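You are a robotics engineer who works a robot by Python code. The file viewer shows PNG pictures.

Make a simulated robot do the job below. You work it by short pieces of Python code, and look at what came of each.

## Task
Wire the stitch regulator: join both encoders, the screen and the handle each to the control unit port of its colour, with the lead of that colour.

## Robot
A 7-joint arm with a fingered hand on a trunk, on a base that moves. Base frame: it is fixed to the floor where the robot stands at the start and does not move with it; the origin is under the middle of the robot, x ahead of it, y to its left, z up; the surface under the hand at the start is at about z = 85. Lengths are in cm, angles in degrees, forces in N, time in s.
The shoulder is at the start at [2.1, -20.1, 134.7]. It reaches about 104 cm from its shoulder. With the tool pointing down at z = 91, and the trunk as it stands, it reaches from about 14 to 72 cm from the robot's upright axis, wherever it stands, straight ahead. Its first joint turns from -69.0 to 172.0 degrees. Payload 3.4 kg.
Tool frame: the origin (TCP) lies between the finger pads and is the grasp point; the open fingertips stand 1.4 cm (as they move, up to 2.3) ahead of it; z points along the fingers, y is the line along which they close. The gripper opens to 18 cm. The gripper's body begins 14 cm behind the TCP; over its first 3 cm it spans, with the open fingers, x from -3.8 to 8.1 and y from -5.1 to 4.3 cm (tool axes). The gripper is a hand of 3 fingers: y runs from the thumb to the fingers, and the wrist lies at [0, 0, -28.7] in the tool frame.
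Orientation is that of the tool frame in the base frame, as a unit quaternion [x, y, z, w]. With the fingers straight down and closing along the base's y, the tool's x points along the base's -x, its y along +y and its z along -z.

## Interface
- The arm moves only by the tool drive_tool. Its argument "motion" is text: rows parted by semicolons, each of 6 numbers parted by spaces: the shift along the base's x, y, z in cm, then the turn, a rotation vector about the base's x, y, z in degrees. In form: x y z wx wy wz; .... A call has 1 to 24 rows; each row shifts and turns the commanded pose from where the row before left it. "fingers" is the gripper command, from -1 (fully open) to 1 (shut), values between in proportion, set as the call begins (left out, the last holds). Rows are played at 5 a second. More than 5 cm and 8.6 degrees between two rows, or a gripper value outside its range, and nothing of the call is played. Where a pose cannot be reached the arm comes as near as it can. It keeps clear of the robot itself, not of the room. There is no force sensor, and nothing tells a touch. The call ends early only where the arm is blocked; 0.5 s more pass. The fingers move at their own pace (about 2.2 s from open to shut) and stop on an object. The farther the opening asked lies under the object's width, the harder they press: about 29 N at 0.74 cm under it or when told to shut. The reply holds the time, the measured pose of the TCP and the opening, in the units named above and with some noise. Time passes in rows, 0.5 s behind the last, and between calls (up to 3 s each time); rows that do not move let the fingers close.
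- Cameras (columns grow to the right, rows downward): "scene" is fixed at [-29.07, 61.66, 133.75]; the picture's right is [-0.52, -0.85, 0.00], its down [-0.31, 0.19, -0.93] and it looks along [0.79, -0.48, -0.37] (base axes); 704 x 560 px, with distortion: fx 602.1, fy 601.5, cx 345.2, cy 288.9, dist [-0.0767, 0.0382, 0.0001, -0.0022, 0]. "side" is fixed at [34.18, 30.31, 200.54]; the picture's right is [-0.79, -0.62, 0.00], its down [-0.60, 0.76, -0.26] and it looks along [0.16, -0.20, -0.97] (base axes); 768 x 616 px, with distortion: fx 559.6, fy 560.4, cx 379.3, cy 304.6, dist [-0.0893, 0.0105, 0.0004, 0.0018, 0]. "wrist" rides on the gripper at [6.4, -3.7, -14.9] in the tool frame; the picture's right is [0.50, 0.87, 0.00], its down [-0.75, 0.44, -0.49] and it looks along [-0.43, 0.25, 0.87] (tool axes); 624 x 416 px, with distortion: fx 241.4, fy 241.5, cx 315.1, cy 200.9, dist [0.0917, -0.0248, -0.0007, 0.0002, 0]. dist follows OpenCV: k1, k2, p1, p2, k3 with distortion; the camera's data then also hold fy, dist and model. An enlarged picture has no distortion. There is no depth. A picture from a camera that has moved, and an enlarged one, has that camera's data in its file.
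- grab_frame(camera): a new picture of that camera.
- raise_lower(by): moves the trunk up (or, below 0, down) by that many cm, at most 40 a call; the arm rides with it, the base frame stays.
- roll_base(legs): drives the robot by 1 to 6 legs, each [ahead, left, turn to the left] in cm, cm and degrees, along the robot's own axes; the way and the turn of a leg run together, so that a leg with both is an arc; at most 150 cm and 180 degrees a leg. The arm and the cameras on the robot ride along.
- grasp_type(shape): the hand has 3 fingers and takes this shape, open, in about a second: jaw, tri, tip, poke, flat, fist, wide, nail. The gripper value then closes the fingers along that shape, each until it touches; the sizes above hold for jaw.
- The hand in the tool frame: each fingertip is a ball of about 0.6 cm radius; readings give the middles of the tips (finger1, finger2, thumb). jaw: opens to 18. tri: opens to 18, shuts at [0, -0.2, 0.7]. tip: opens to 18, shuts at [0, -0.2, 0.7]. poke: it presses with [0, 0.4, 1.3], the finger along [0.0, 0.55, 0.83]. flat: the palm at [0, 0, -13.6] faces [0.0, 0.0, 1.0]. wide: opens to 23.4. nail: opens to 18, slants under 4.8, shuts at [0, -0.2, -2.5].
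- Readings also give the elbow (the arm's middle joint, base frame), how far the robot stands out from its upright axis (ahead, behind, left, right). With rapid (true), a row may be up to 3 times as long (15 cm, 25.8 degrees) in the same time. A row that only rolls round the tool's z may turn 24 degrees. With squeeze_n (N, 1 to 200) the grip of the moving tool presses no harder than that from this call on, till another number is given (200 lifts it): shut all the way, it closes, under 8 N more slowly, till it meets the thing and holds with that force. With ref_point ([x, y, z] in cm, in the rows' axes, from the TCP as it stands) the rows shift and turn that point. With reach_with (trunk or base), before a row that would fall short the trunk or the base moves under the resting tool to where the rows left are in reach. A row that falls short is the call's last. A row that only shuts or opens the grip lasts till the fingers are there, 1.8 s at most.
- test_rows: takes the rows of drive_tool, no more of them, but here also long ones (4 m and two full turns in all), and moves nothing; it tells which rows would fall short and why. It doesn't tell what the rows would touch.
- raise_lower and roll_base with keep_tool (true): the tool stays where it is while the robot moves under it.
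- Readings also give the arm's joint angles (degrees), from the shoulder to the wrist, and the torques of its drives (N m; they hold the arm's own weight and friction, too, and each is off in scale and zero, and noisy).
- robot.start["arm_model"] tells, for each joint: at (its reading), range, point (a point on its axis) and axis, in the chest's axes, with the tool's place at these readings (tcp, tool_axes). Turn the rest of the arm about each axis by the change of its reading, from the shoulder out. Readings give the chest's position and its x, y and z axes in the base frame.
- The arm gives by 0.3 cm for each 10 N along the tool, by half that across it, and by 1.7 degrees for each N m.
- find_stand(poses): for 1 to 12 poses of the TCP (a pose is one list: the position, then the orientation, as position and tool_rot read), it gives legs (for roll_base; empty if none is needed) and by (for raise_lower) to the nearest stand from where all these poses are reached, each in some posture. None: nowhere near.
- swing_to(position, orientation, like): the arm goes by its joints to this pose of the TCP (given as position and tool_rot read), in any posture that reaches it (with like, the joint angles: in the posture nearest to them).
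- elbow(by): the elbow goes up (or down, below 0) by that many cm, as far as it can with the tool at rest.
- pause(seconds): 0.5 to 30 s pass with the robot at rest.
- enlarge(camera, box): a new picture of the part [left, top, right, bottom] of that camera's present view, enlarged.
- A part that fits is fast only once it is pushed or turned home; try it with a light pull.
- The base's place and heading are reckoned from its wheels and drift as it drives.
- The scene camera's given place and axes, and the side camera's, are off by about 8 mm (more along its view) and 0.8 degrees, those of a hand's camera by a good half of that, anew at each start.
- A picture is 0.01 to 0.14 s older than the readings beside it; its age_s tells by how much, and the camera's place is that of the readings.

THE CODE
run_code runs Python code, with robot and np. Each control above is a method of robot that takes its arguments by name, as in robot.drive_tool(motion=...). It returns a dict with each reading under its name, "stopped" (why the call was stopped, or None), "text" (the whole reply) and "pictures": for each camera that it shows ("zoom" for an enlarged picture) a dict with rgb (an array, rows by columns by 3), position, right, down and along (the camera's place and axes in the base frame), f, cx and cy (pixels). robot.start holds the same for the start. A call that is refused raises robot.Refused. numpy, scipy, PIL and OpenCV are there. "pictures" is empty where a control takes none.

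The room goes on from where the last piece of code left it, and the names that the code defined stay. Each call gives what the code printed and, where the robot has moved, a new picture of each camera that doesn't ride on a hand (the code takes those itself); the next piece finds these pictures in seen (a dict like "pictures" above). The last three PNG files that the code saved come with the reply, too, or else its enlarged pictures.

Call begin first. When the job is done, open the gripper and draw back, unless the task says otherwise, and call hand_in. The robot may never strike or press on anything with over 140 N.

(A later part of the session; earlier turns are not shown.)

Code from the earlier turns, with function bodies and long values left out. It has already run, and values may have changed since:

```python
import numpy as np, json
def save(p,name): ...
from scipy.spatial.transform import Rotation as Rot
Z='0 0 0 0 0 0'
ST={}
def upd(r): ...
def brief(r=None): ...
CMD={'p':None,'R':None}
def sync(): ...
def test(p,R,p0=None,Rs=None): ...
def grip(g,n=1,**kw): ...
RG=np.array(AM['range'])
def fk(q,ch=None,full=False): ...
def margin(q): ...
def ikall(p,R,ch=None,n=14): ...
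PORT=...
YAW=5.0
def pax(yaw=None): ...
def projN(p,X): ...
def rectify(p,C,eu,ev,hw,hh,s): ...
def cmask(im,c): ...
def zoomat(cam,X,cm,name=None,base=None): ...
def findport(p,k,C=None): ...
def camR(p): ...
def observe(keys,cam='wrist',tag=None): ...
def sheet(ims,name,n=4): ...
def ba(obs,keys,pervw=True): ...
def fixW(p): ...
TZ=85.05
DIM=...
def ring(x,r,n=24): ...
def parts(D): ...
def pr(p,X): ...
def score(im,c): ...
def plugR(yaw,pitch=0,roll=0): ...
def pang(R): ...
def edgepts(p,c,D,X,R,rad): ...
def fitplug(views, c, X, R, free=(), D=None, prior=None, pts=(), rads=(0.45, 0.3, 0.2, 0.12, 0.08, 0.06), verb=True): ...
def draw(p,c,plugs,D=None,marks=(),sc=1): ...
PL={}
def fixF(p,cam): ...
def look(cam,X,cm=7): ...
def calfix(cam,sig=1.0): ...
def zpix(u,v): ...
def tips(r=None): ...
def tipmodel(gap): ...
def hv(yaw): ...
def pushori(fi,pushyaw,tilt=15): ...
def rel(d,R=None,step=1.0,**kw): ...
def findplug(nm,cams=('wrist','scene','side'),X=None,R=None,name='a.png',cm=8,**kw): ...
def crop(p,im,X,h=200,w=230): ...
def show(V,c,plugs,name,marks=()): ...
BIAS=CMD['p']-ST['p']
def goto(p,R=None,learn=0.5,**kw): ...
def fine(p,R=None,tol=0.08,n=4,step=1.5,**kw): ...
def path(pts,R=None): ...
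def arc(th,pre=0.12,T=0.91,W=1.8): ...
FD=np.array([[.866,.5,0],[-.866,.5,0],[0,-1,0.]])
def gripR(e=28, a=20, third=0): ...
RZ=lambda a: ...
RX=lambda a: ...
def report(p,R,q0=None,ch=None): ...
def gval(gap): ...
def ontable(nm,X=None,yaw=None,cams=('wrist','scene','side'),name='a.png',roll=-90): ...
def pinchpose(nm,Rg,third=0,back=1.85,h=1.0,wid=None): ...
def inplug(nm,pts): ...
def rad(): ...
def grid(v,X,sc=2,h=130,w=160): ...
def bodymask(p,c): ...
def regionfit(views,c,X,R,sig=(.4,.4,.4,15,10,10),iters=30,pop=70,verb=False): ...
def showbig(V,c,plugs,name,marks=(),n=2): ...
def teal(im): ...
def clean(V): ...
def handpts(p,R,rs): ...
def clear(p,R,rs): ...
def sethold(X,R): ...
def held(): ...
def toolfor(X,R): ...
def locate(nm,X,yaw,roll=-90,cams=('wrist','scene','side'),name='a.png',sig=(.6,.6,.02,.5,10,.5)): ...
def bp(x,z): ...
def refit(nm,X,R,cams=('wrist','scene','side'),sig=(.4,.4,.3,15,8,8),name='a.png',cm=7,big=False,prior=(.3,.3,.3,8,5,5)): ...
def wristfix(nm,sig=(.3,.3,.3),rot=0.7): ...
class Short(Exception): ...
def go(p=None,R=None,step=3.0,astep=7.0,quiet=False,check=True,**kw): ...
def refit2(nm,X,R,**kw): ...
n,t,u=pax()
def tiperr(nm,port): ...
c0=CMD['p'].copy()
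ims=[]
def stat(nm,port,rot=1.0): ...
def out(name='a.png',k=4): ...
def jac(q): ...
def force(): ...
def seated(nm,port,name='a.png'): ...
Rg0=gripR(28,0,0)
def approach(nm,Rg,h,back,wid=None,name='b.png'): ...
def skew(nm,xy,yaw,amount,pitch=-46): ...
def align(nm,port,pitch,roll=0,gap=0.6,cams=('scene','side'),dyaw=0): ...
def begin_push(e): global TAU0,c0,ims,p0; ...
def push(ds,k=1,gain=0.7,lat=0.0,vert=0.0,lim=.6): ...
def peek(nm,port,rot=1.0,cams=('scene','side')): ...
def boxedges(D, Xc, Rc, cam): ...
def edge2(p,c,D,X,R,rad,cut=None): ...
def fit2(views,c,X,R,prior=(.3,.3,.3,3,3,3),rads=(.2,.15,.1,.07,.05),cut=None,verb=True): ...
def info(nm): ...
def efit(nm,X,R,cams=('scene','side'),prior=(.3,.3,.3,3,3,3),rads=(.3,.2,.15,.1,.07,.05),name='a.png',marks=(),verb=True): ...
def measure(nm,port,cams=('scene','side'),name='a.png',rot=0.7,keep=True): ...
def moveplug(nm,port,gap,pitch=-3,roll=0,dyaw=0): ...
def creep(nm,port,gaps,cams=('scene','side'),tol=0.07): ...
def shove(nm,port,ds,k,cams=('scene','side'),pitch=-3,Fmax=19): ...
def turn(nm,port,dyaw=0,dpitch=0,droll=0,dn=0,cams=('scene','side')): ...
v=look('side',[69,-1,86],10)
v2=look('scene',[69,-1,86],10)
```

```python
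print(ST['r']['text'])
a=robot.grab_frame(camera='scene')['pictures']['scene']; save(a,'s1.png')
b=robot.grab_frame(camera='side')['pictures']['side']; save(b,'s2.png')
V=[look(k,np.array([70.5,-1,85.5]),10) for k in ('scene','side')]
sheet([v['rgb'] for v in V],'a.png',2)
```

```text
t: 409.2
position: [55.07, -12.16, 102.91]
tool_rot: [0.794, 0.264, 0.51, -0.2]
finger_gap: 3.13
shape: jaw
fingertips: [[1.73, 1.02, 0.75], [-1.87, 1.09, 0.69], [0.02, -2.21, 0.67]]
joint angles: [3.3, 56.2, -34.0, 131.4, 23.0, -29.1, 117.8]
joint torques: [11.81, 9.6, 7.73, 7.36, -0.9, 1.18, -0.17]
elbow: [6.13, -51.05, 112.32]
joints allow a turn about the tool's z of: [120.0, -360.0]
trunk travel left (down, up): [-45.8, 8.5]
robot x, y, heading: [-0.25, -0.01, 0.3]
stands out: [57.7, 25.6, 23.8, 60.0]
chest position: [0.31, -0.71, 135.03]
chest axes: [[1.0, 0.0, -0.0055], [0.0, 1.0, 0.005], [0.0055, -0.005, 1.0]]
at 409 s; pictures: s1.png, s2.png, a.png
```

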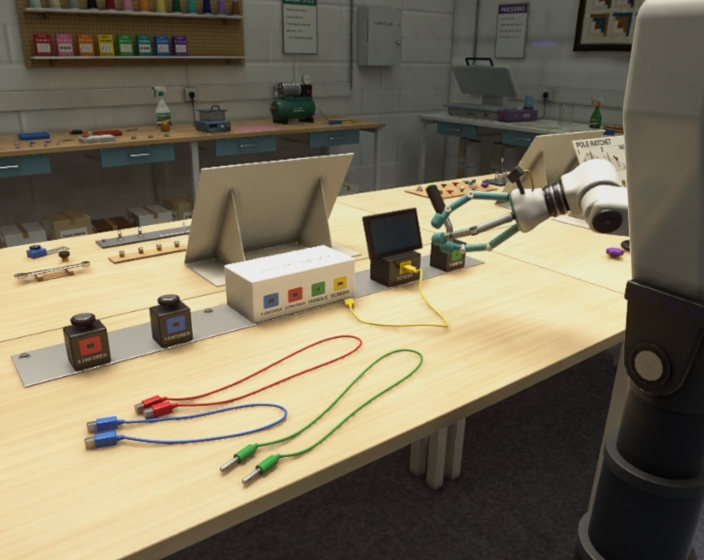

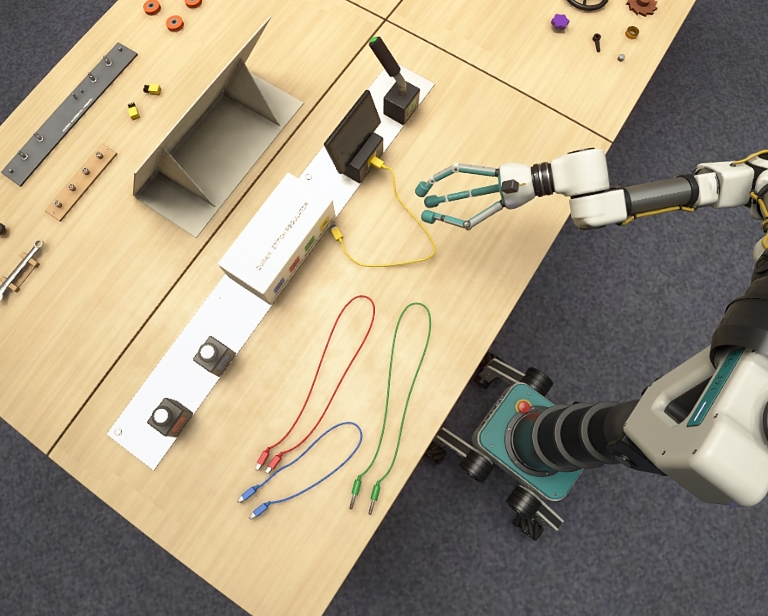

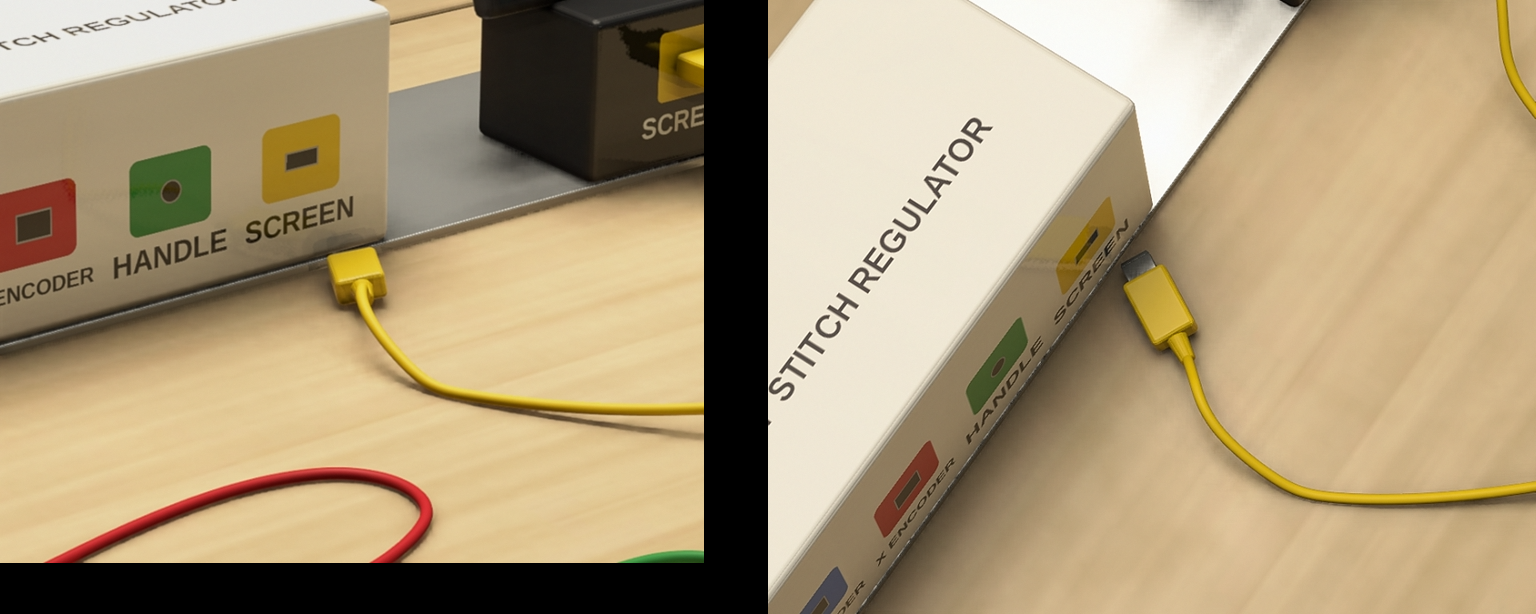

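```python
ims=[]
for sh in ['tri','tip','nail']:
    r=upd(robot.grasp_type(shape=sh)); print(sh,r['finger_gap'],r['fingertips'])
    for g in [0.5,0.7,0.85,1.0]:
        r=upd(robot.drive_tool(motion='; '.join([Z]*2),fingers=g)); print('  ',g,r['finger_gap'],r['fingertips'])
        if sh=='nail' and g in(0.5,0.85): ims.append(look('scene',ST['p']-ST['R'].apply([0,0,4]),20)['rgb']); ims.append(look('side',ST['p']-ST['R'].apply([0,0,4]),20)['rgb'])
r=upd(robot.grasp_type(shape='jaw'))
for g in [0.5,0.7,0.85,1.0,0.6]:
    r=upd(robot.drive_tool(motion='; '.join([Z]*2),fingers=g)); print('  ',g,r['finger_gap'],r['fingertips'])
sheet(ims,'a.png',2)
```

```text
tri 17.93 [[8.34, 4.79, 0.66], [-8.29, 4.76, 0.64], [-0.03, -9.68, 0.81]]
   0.5 4.42 [[2.42, 1.37, 0.7], [-2.52, 1.43, 0.71], [-0.02, -2.9, 0.8]]
   0.7 2.78 [[1.73, 1.01, 0.75], [-1.67, 0.93, 0.71], [-0.05, -2.04, 0.71]]
   0.85 1.31 [[1.08, 0.61, 0.74], [-1.09, 0.58, 0.68], [0.01, -1.34, 0.69]]
   1.0 0.01 [[0.47, 0.41, 0.68], [-0.35, 0.39, 0.8], [0.02, -0.15, 0.44]]
tip 17.8 [[7.75, 4.46, 0.91], [-8.11, 4.68, 0.76], [-0.02, -9.3, 0.77]]
   0.5 4.46 [[2.49, 1.45, 0.74], [-2.36, 1.39, 0.64], [0.03, -2.89, 0.66]]
   0.7 2.56 [[1.77, 1.0, 0.64], [-1.63, 0.87, 0.69], [0.03, -1.99, 0.67]]
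   0.85 1.34 [[1.08, 0.52, 0.71], [-1.16, 0.58, 0.71], [-0.05, -1.25, 0.68]]
   1.0 0.0 [[0.33, 0.38, 0.8], [-0.45, 0.22, 0.71], [0.04, -0.18, 0.65]]
nail 17.92 [[8.21, 4.79, 0.85], [-7.87, 4.54, 0.88], [-0.05, -9.4, 0.88]]
   0.5 4.55 [[2.46, 1.49, -2.47], [-2.52, 1.5, -2.5], [0.03, -2.98, -2.46]]
   0.7 2.59 [[1.66, 0.99, -2.57], [-1.72, 0.97, -2.43], [0.02, -1.95, -2.51]]
   0.85 1.34 [[1.03, 0.68, -2.54], [-1.05, 0.59, -2.48], [0.03, -1.33, -2.53]]
   1.0 0.01 [[0.48, 0.11, -2.46], [-0.35, 0.14, -2.67], [0.04, -0.36, -2.69]]
   0.5 4.5 [[2.57, 1.42, 0.7], [-2.48, 1.36, 0.64], [0.01, -2.97, 0.62]]
   0.7 2.69 [[1.69, 1.0, 0.73], [-1.79, 0.98, 0.68], [-0.02, -1.96, 0.72]]
   0.85 1.36 [[1.1, 0.66, 0.79], [-1.04, 0.63, 0.66], [0.03, -1.36, 0.66]]
   1.0 0.0 [[0.41, 0.33, 0.6], [-0.29, 0.37, 0.69], [0.06, -0.03, 0.54]]
   0.6 3.56 [[2.14, 1.18, 0.74], [-2.12, 1.22, 0.76], [0.0, -2.41, 0.63]]
at 439 s; pictures: scene, side, a.png
```

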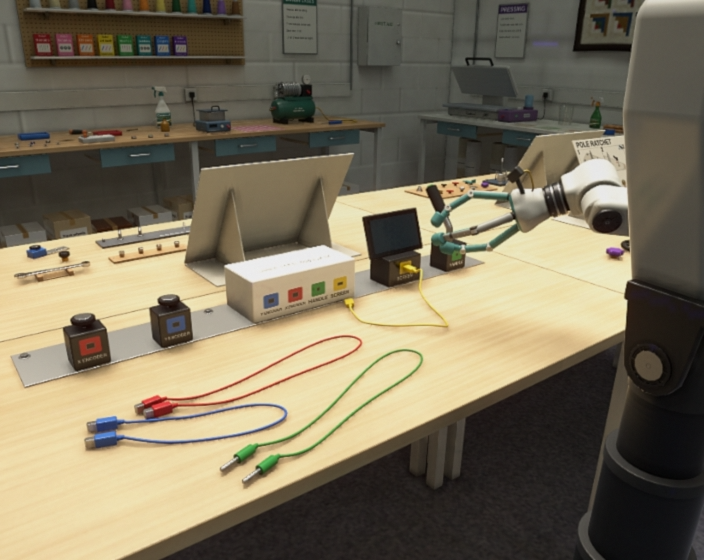

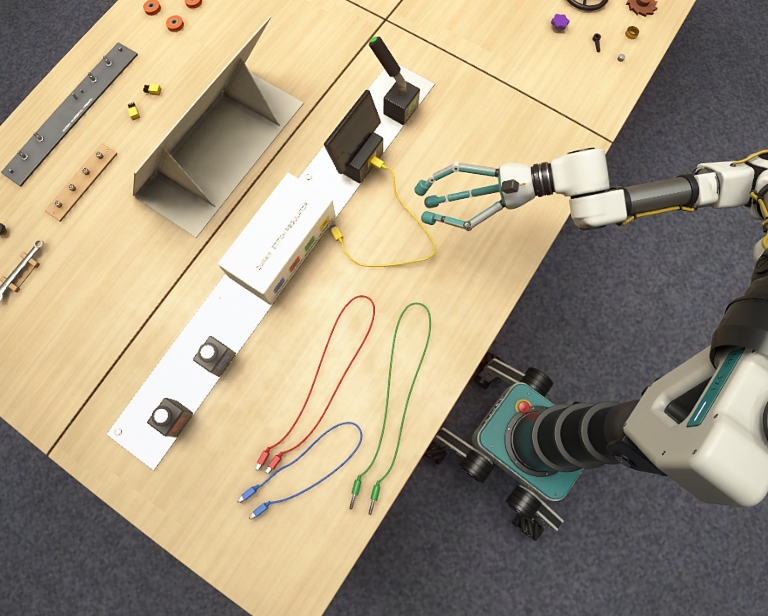

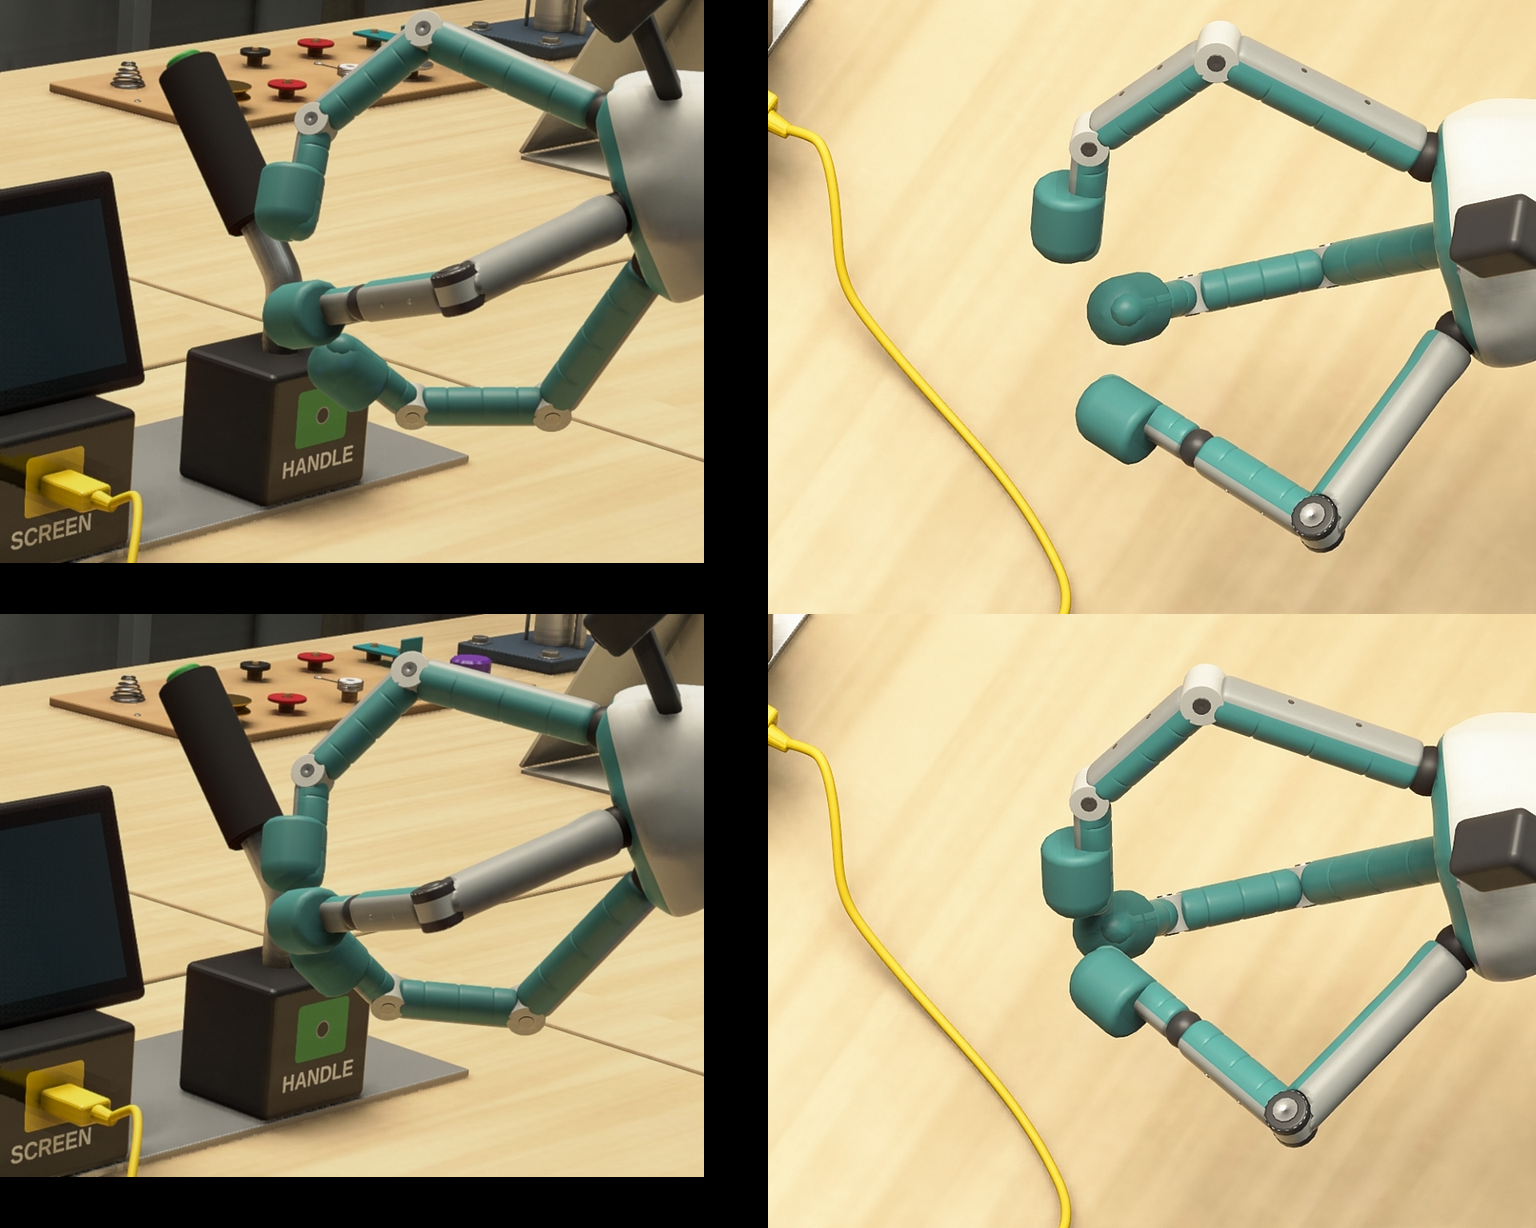

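```python
sync()
X,R=locate('y2',[71.5,-1,85.5],-22,roll=0,cams=('scene','side'),name=None)
X,R=efit('y2',X,R,prior=(.3,.3,.2,4,4,4),verb=False); print(X,pang(R))
print(FD, BIAS)
for e in (22,26,30):
    Rg=gripR(e,0,2); P,Rt,gap=pinchpose('y2',Rg,third=2,back=1.7,h=0.6,wid=1.8); print(e,P,gap,clear(P,Rt,2.2)); report(P,Rt)
    for q in ikall(P,Rt,n=10): print('   ',q.round(),margin(q).round())
```

```text
X [71.637 -1.628 85.785] ypr [-24.316   0.439  -6.819] {} n [54, 79] rms 0.023 sd [0.017 0.016 0.024 1.108 0.766 0.429]
[71.636 -1.651 85.686] [-24.747  -2.266  -6.613]
[[ 0.866  0.5    0.   ]
 [-0.866  0.5    0.   ]
 [ 0.    -1.     0.   ]] [ 0.319  0.118 -0.128]
22 [69.798 -0.804 86.715] 2.264203233256352 balls [-0.22 -0.22  2.84] knuckles [0.54 0.54 9.79] cam 8.4 wrist 4.4
[ 22.  -5. -38.  79. 127.  70.  71.] err 0.00 marg 18 elbow [ 19. -15. 101.] wrist [46. 10. 97.] cam [55.8 -1.4 95.7]
    [ 30.  -1. -65.  61. -43. -76. -81.] 22.0
    [ 23.  -5. -39.  78. 128.  70.  71.] 18.0
26 [69.866 -0.835 86.735] 2.2642032332563513 balls [-0.21 -0.21  2.76] knuckles [ 1.12  1.12 10.08] cam 9.3 wrist 6.3
[ 23.  -5. -36.  80. 132.  71.  66.] err 0.00 marg 18 elbow [ 19. -15. 101.] wrist [46. 10. 99.] cam [56.5 -1.7 96.6]
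    [ 49.   6. -97.  69. -10. -86. -66.] 29.0
    [ 34.   2. -71.  64. -32. -79. -81.] 25.0
    [ 23.  -5. -37.  80. 133.  71.  67.] 18.0
    [  76.   -3. -122.   66. -155.   82.  124.] 9.0
30 [69.935 -0.867 86.75 ] 2.2642032332563504 balls [-0.2  -0.2   2.66] knuckles [ 1.69  1.69 10.33] cam 10.2 wrist 8.1
[  6. -23.   5.  88. -11. -29. 172.] err 20.99 marg 0 elbow [  9.  -5. 100.] wrist [ 44. -13.  97.] cam [57.2 -2.1 97.4]
    [ 36.   3. -72.  67. -26. -81. -83.] 26.0
    [ 23.  -6. -33.  81. 136.  72.  62.] 17.0
    [ 25.  -7. -48.  64. -46. -71. -96.] 16.0
    [  77.   -2. -120.   67. -152.   80.  121.] 12.0
at 439 s; pictures: a.png
```

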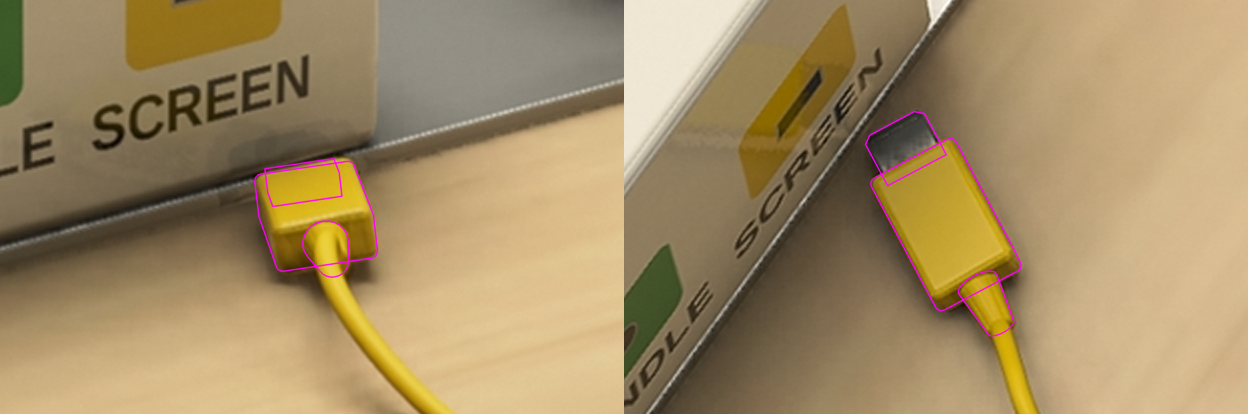

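```python
X,R=PL['y2']
grip(gval(0.25),3,squeeze_n=200)
Rt=RZ(8)*gripR(42,0,2)
loc=np.array([0,0.36,.7])
M=X+R.apply([-1.45,0,0])+[0,0,.455+.6]
P=M-Rt.apply(loc); print(P,clear(P,Rt,.72)); report(P,Rt)
print(test(P+[-3,0,4],Rt))
```

```text
gap 0.01 tips [[-1.64, -1.96, -0.96], [3.09, -0.21, -0.99], [-0.01, 1.85, -0.45]] pos [55.07, -12.15, 102.92]
[70.044 -1.083 87.534] balls [1.15 1.15 1.95] knuckles [ 4.08  4.08 10.6 ] cam 13.1 wrist 13.7
[ 13. -23.  -4.  89. -15. -56. 172.] err 3.09 marg 0 elbow [ 13.  -5. 101.] wrist [ 49.  -7. 106.] cam [ 62.4  -8.6 100.3]
would fall short: row 1 (row 1: the arm would meet the robot's body; short by 2.9 cm and 16.0 degrees; another posture of the arm reaches the last pose; with reach_with the robot looks for a place from which the rows are in reach)
fingertips at the last pose, as now bent (base frame): [[68.0, 0.3, 93.0], [67.1, -3.8, 91.9], [65.8, -1.1, 90.3]]
at 442 s; pictures: scene, side
```

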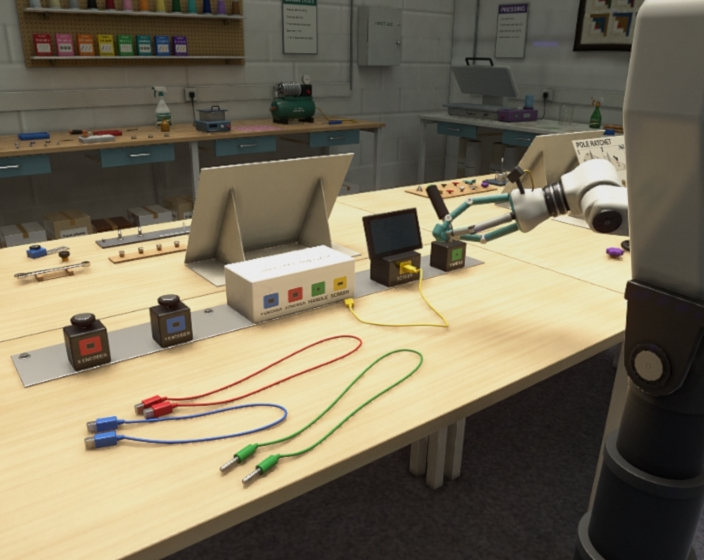

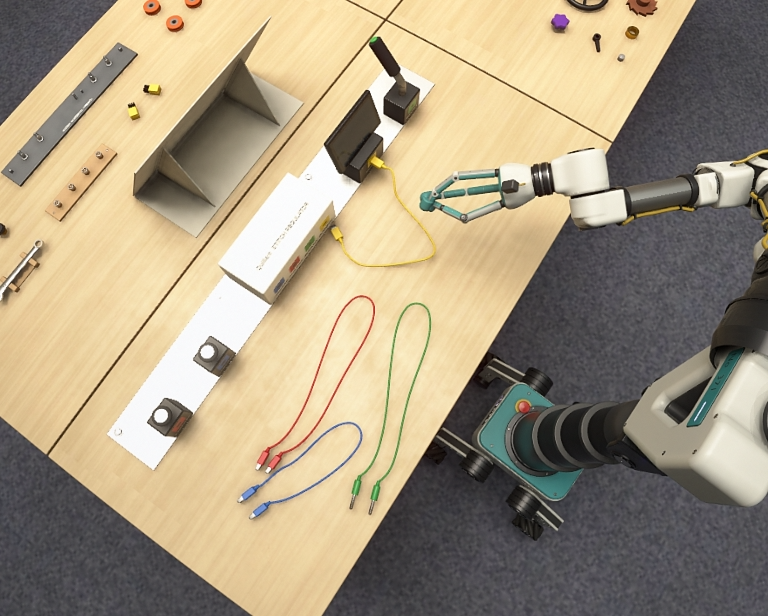

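```python
grip(gval(3.0),4); grip(gval(1.0),4)
for yaw in (8,18,28):
  for third in (0,1,2):
    Rt=RZ(yaw)*gripR(42,0,third); print(yaw,third,end=' '); report(M,Rt)
```

```text
gap 2.96 tips [[1.9, 1.08, 0.75], [-1.88, 1.06, 0.78], [-0.02, -2.06, 0.68]] pos [55.06, -12.15, 102.92]
gap 1.06 tips [[1.0, 0.63, 0.7], [-1.04, 0.5, 0.74], [0.01, -1.13, 0.7]] pos [55.06, -12.15, 102.92]
8 0 [ 26.  12. -50.  88.  -7. -60. 107.] err 0.00 marg 35 elbow [ 20. -26. 102.] wrist [ 49.  -4. 106.] cam [60.9  4.1 99.5]
8 1 [ 39.  22. -72.  89.   0. -60.   8.] err 0.00 marg 45 elbow [ 26. -32. 107.] wrist [ 49.  -4. 106.] cam [54.5 -3.3 91.3]
8 2 [ 14. -23.  -4.  87. -15. -55. 172.] err 3.07 marg 0 elbow [ 13.  -5. 101.] wrist [ 49.  -7. 106.] cam [62.7 -8.6 99.5]
18 0 [ 26.  16. -49.  90.   4. -55.  97.] err 0.00 marg 39 elbow [ 20. -28. 102.] wrist [ 50.  -8. 106.] cam [60.2  2.4 99.5]
18 1 [ 39.  26. -71.  91.   6. -51.  -2.] err 0.00 marg 49 elbow [ 26. -34. 108.] wrist [ 50.  -8. 106.] cam [55.1 -6.  91.3]
18 2 [ 15. -16. -10.  88.  -7. -58. 172.] err 0.00 marg 0 elbow [ 14.  -9. 100.] wrist [ 50.  -8. 106.] cam [64.1 -9.8 99.5]
28 0 [ 29.  21. -51.  91.  16. -50.  86.] err 0.00 marg 44 elbow [ 21. -32. 104.] wrist [ 51. -11. 106.] cam [59.7  0.6 99.5]
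28 1 [ 43.  31. -75.  91.  16. -42. -11.] err 0.00 marg 53 elbow [ 26. -37. 110.] wrist [ 51. -11. 106.] cam [56.2 -8.6 91.3]
28 2 [ 17. -10. -12.  90.   7. -61. 163.] err 0.00 marg 9 elbow [ 16. -13. 100.] wrist [ 51. -11. 106.] cam [ 65.7 -10.7  99.5]
at 447 s; pictures: scene, side
```

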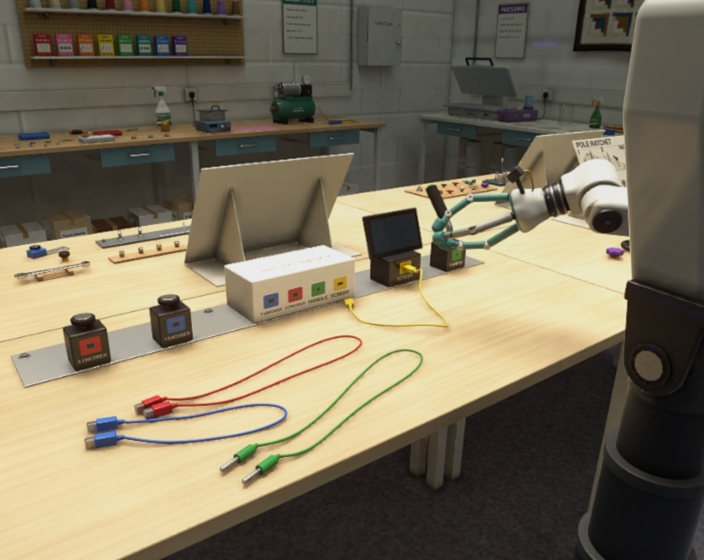

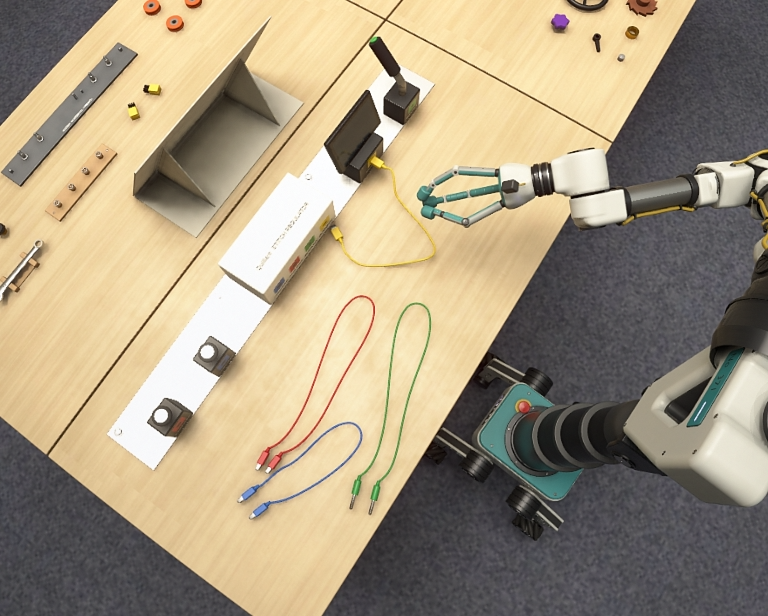

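```python
grip(gval(0.7),3)
Rt=RZ(15)*gripR(42,0,0)
loc=np.mean(ST['r']['fingertips'][1:],0)
M=X+R.apply([-1.55,0,0])+[0,0,.455+.6]
P=M-Rt.apply(loc)
goto(P+[-4,0,6],Rt); fine(P+[0,0,.7],n=2)
print(inplug('y2',tips()).round(2))
V=[look(k,M,7) for k in('scene','side','wrist')]; show(V,'y',[(X,R)],'a.png',marks=tips())
```

```text
gap 0.75 tips [[0.84, 0.56, 0.65], [-0.89, 0.49, 0.69], [0.05, -0.86, 0.65]] pos [55.06, -12.15, 102.92]
fine: err [ 0.079 -0.006 -0.009] bias [-0.025 -0.014 -0.003] iters 1
[[-0.9   0.35  2.96]
 [-1.04 -0.81  1.62]
 [-2.06  0.57  1.76]]
at 453 s; pictures: scene, side, a.png
```

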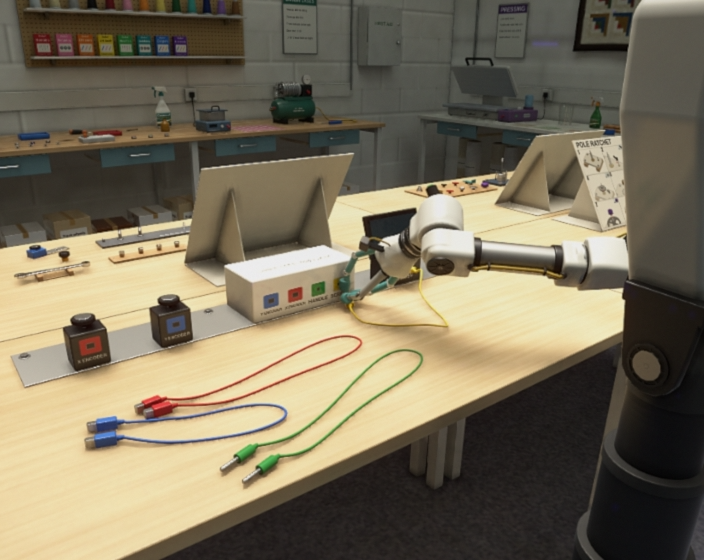

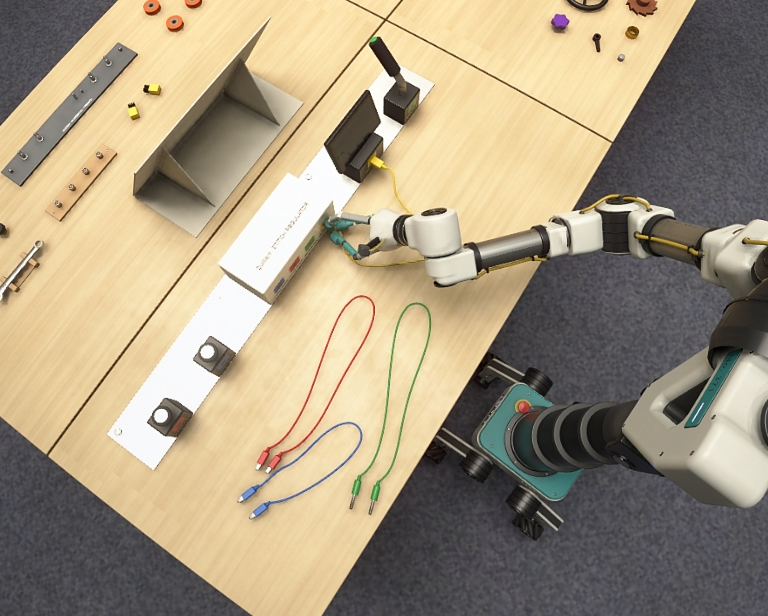

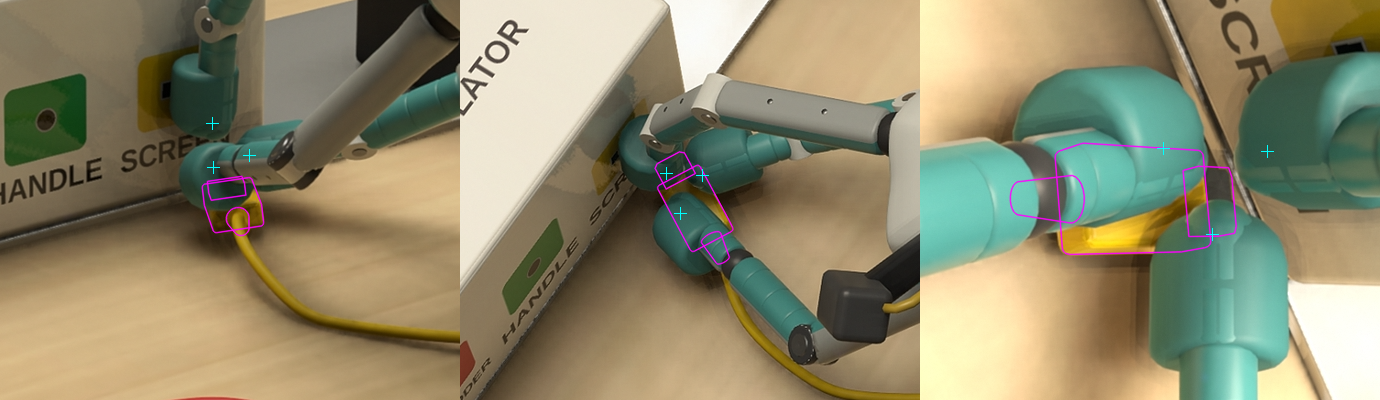

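```python
t0=np.array(ST['r']['fingertips']); TAU0=np.array(ST['r']['joint torques'])
for dz in (.35,.1,-.1,-.25):
    goto(P+[0,.05,dz],learn=0,step=.2); print(dz,ST['p']-P,(ST['R'].apply(np.array(ST['r']['fingertips'])-t0))[:,2].round(2),force())
V=[look(k,M,7) for k in('scene','side','wrist')]; show(V,'y',[(X,R)],'a.png',marks=tips())
```

```text
0.35 [0.069 0.094 0.311] [0. 0. 0.] [ 0.7 -0.5 -0.8]
0.1 [-0.031  0.054 -0.049] [0. 0. 0.] [ 0.6 -0.5 -0.8]
-0.1 [-0.081  0.064 -0.079] [0.   0.11 0.05] [-0.7 -0.5 -1.7]
-0.25 [ 0.069  0.344 -0.109] [ 0.    0.11 -0.01] [ 2.  -0.1 -4.6]
at 455 s; pictures: scene, side, a.png
```

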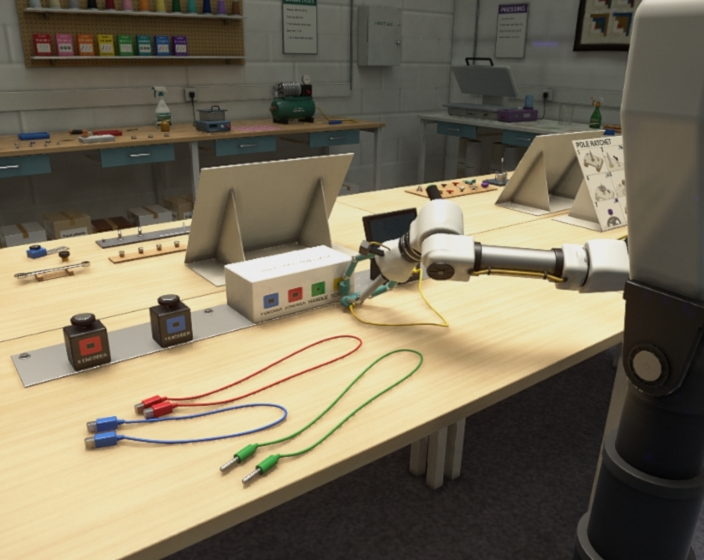

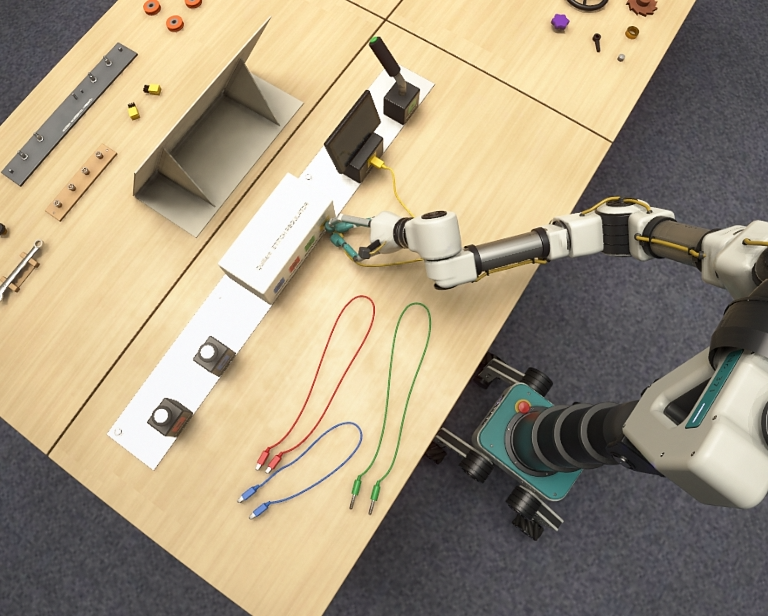

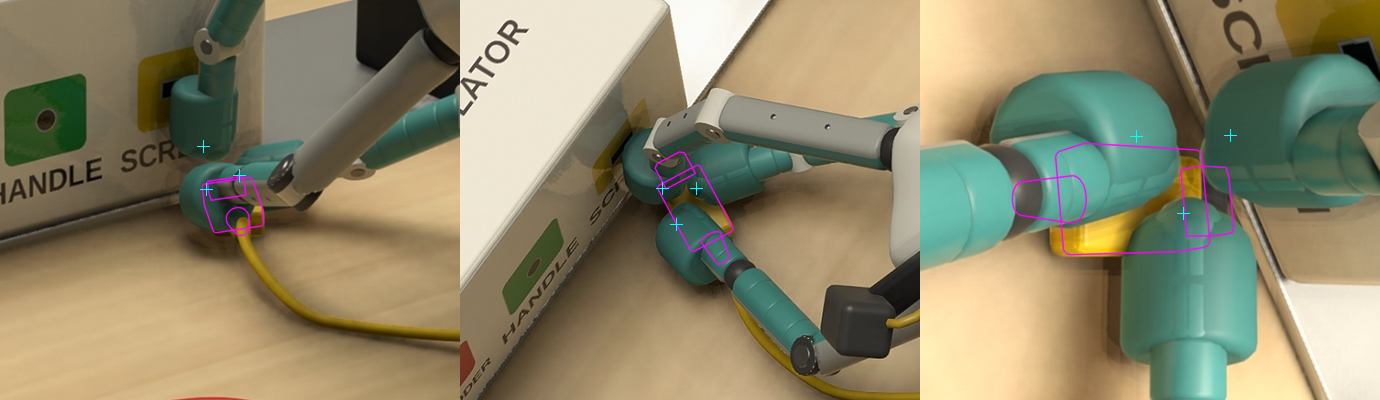

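```python
sethold(X,R)
rel(-n*1.5,step=.4); print(force(), ST['p'])
rel(-n*5.5+t*0.0,RZ(22)*CMD['R'],step=.5,astep=2.0); print(ST['p'])
Xh,Rh=held()
rel([0,0,1.5],step=.3); rel([-3,-6,8],step=3)
V=[look(k,Xh-n,12) for k in('scene','side')]; sheet([v['rgb'] for v in V],'a.png',2); print(Xh,pang(Rh))
```

```text
[-3.8 -1.9 -1.2] [68.4  -1.   87.35]
[62.88 -1.6  87.21]
[64.669 -1.965 85.413] [-3.293 -2.377 -6.773]
at 463 s; pictures: scene, side, a.png
```

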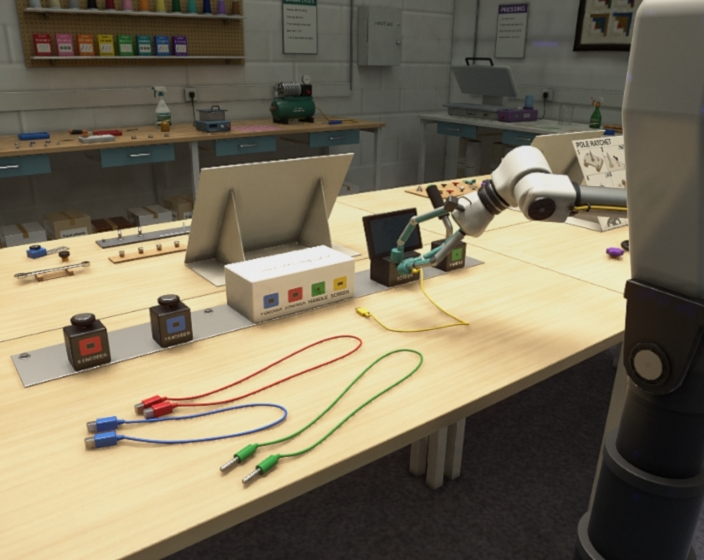

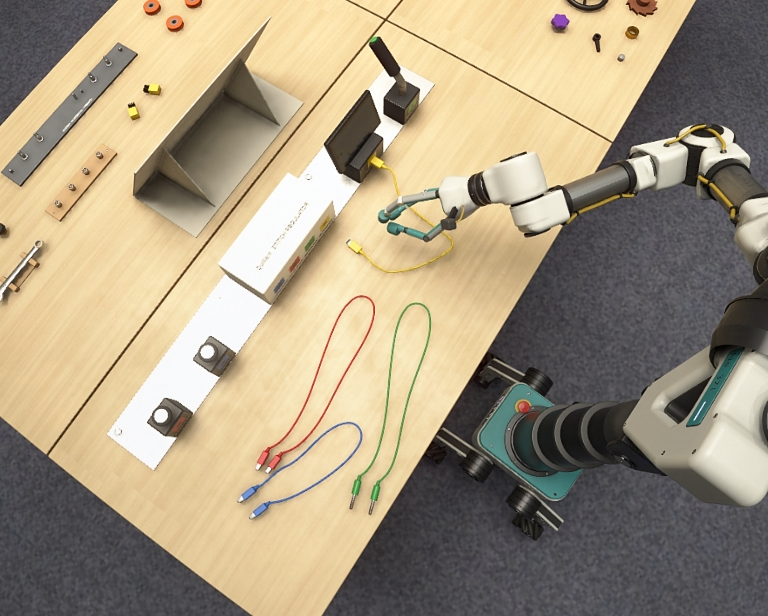

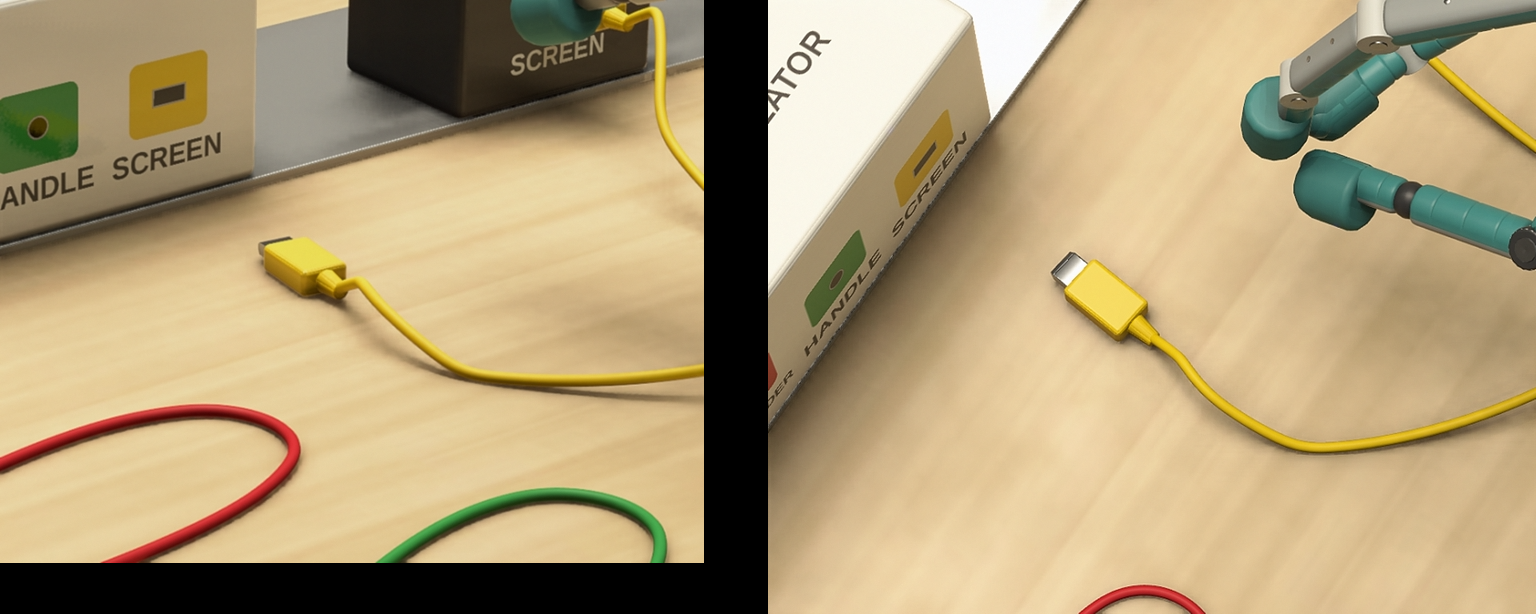

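```python
X,R=locate('y2',Xh+[0.3,0,0],-2,roll=0,cams=('scene','side'),name=None)
X,R=efit('y2',X,R,prior=(.3,.3,.2,4,4,4),verb=False,name=None); print(X,pang(R))
Rg=gripR(25,0,2); P,Rt,gap=pinchpose('y2',Rg,third=2,back=1.7,h=0.8,wid=1.8); print(P,gap,clear(P,Rt,2.2))
for q in ikall(P,Rt,n=10): print('   ',q.round(),margin(q).round())
Pi=PORT['cu_yel']-n*2; Ri=RZ(5)*gripR(15,0,2)
for q in ikall(Pi,Ri,n=10): print(' ins  ',q.round(),margin(q).round())
print(ST['r']['joint angles'],RG)
```

```text
X [66.629 -1.194 85.59 ] ypr [-2.642  1.344  1.003] {} n [60, 82] rms 0.021 sd [0.015 0.019 0.023 1.183 0.702 0.555]
[66.648 -1.228 85.416] [-2.748 -1.132 -7.374]
[64.682 -1.134 86.931] 2.264203233256352 balls [-0.01 -0.01  2.98] knuckles [ 1.18  1.18 10.22] cam 9.3 wrist 6.0
    [ 33.  22. -81.  89. -32. -68. -84.] 45.0
    [  16.   13.  -57.   87.  -43.  -58. -100.] 36.0
    [ 11.  10. -35. 101. 150.  55.  50.] 14.0
 ins   [ 26.  18. -64.  78. -51. -46. -84.] 41.0
 ins   [ 29.  21. -56.  93. 148.  50.  73.] 16.0
 ins   [   4.  -23.    9.   81. -150.   11.  -55.] 0.0
[33.8, 48.2, -60.3, 121.9, 27.5, -51.6, 93.7] [[ -66.  170.]
 [ -23.  147.]
 [-147.  147.]
 [   2.  144.]
 [-164.  164.]
 [-115.  115.]
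 [-172.  172.]]
at 463 s; pictures: 1065_zoom.png, 1066_zoom.png, 1067_zoom.png
```

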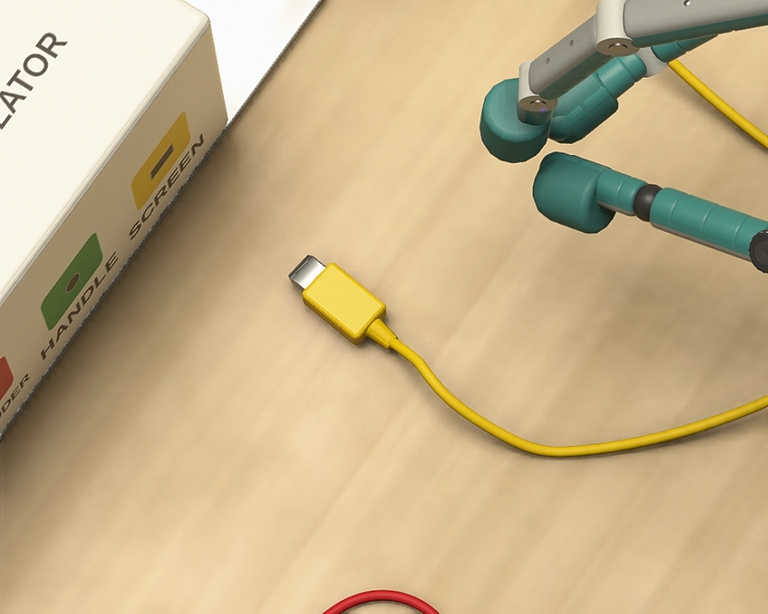

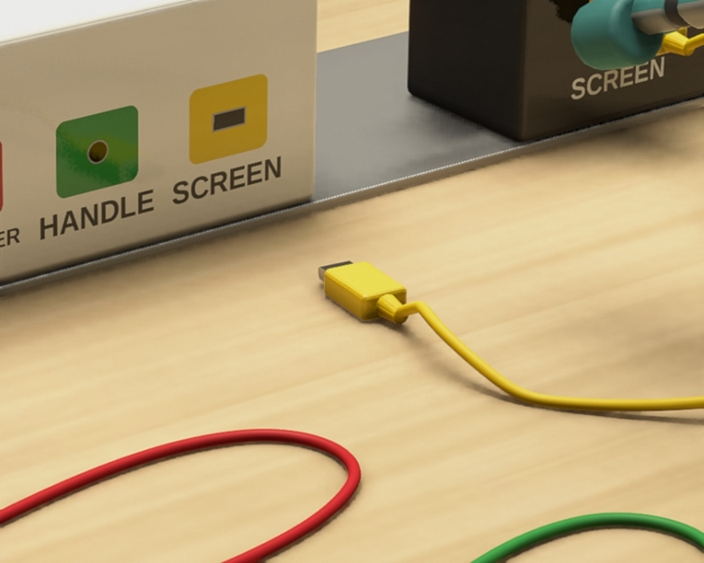

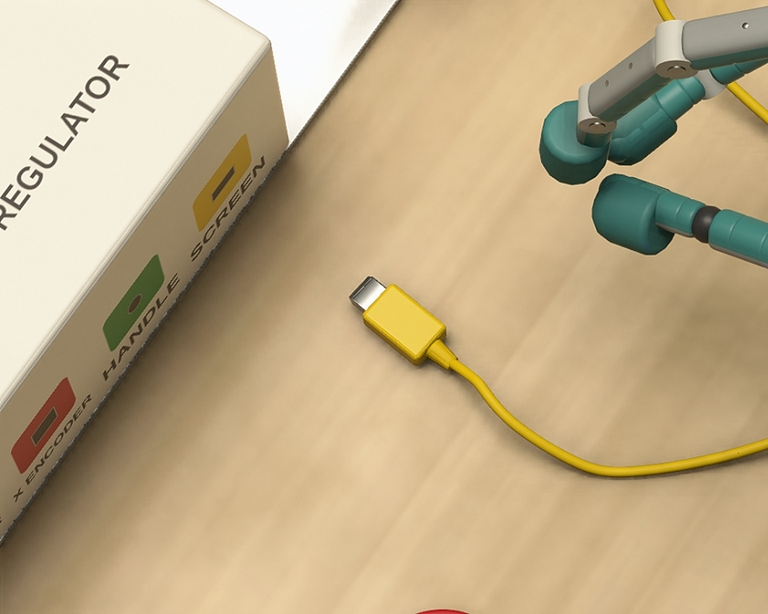

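```python
PL['y2']=(np.r_[X[:2],TZ+.455],plugR(-2.7,0,0)); X,R=PL['y2']
grip(gval(3.2),2)
goto([60,-4,101],RZ(10)*gripR(35,0,0)); print(ST['r']['joint angles'])
goto([60,-4,101],RZ(10)*gripR(35,0,1),astep=8); print(ST['r']['joint angles'])
goto([60,-4,101],RZ(5)*gripR(35,0,2),astep=8); print(ST['r']['joint angles'])
goto(P+[0,0,4],Rt); print(ST['r']['joint angles'],ST['r']['elbow'])
fine(P+[0,0,1.2],n=2); fine(P+[0,0,0.3],n=1,step=.5)
Xw,Rw=wristfix('y2'); print('wrist corr',Xw-X); print(Rw.inv().apply(tips()-Xw))
V=ST['V']+[look(k,X,7) for k in('scene','side')]; show(V,'y',[(Xw,Rw)],'a.png',marks=tips())
```

```text
gap 3.08 tips [[1.93, 1.15, 0.83], [-1.89, 1.08, 0.75], [0.01, -2.23, 0.66]] pos [60.14, -7.27, 96.91]
[27.4, 29.4, -60.5, 123.0, -7.4, -77.7, 118.5]
[60.3, 41.3, -97.8, 124.9, -0.6, -75.0, 30.2]
[86.6, 33.9, -126.2, 125.5, 6.4, -77.9, -64.4]
[69.5, 20.9, -125.2, 99.7, -6.8, -82.3, -54.8] [35.88, -31.73, 120.29]
fine: err [-0.062  0.074 -0.061] bias [-0.007 -0.31   0.053] iters 1
fine: err [ 0.048 -0.016  0.009] bias [-0.031 -0.302  0.048] iters 0
X [66.59  -1.122 85.492] ypr [-3.103  1.996 -0.37 ] {} n [67] rms 0.017 sd [0.1   0.043 0.076 1.351 1.317 0.824]
wrist corr [-0.058  0.106 -0.013]
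[[-1.571 -2.062  0.399]
 [-1.628  1.757  0.516]
 [-0.19  -0.151  3.494]]
at 477 s; pictures: scene, side, a.png
```

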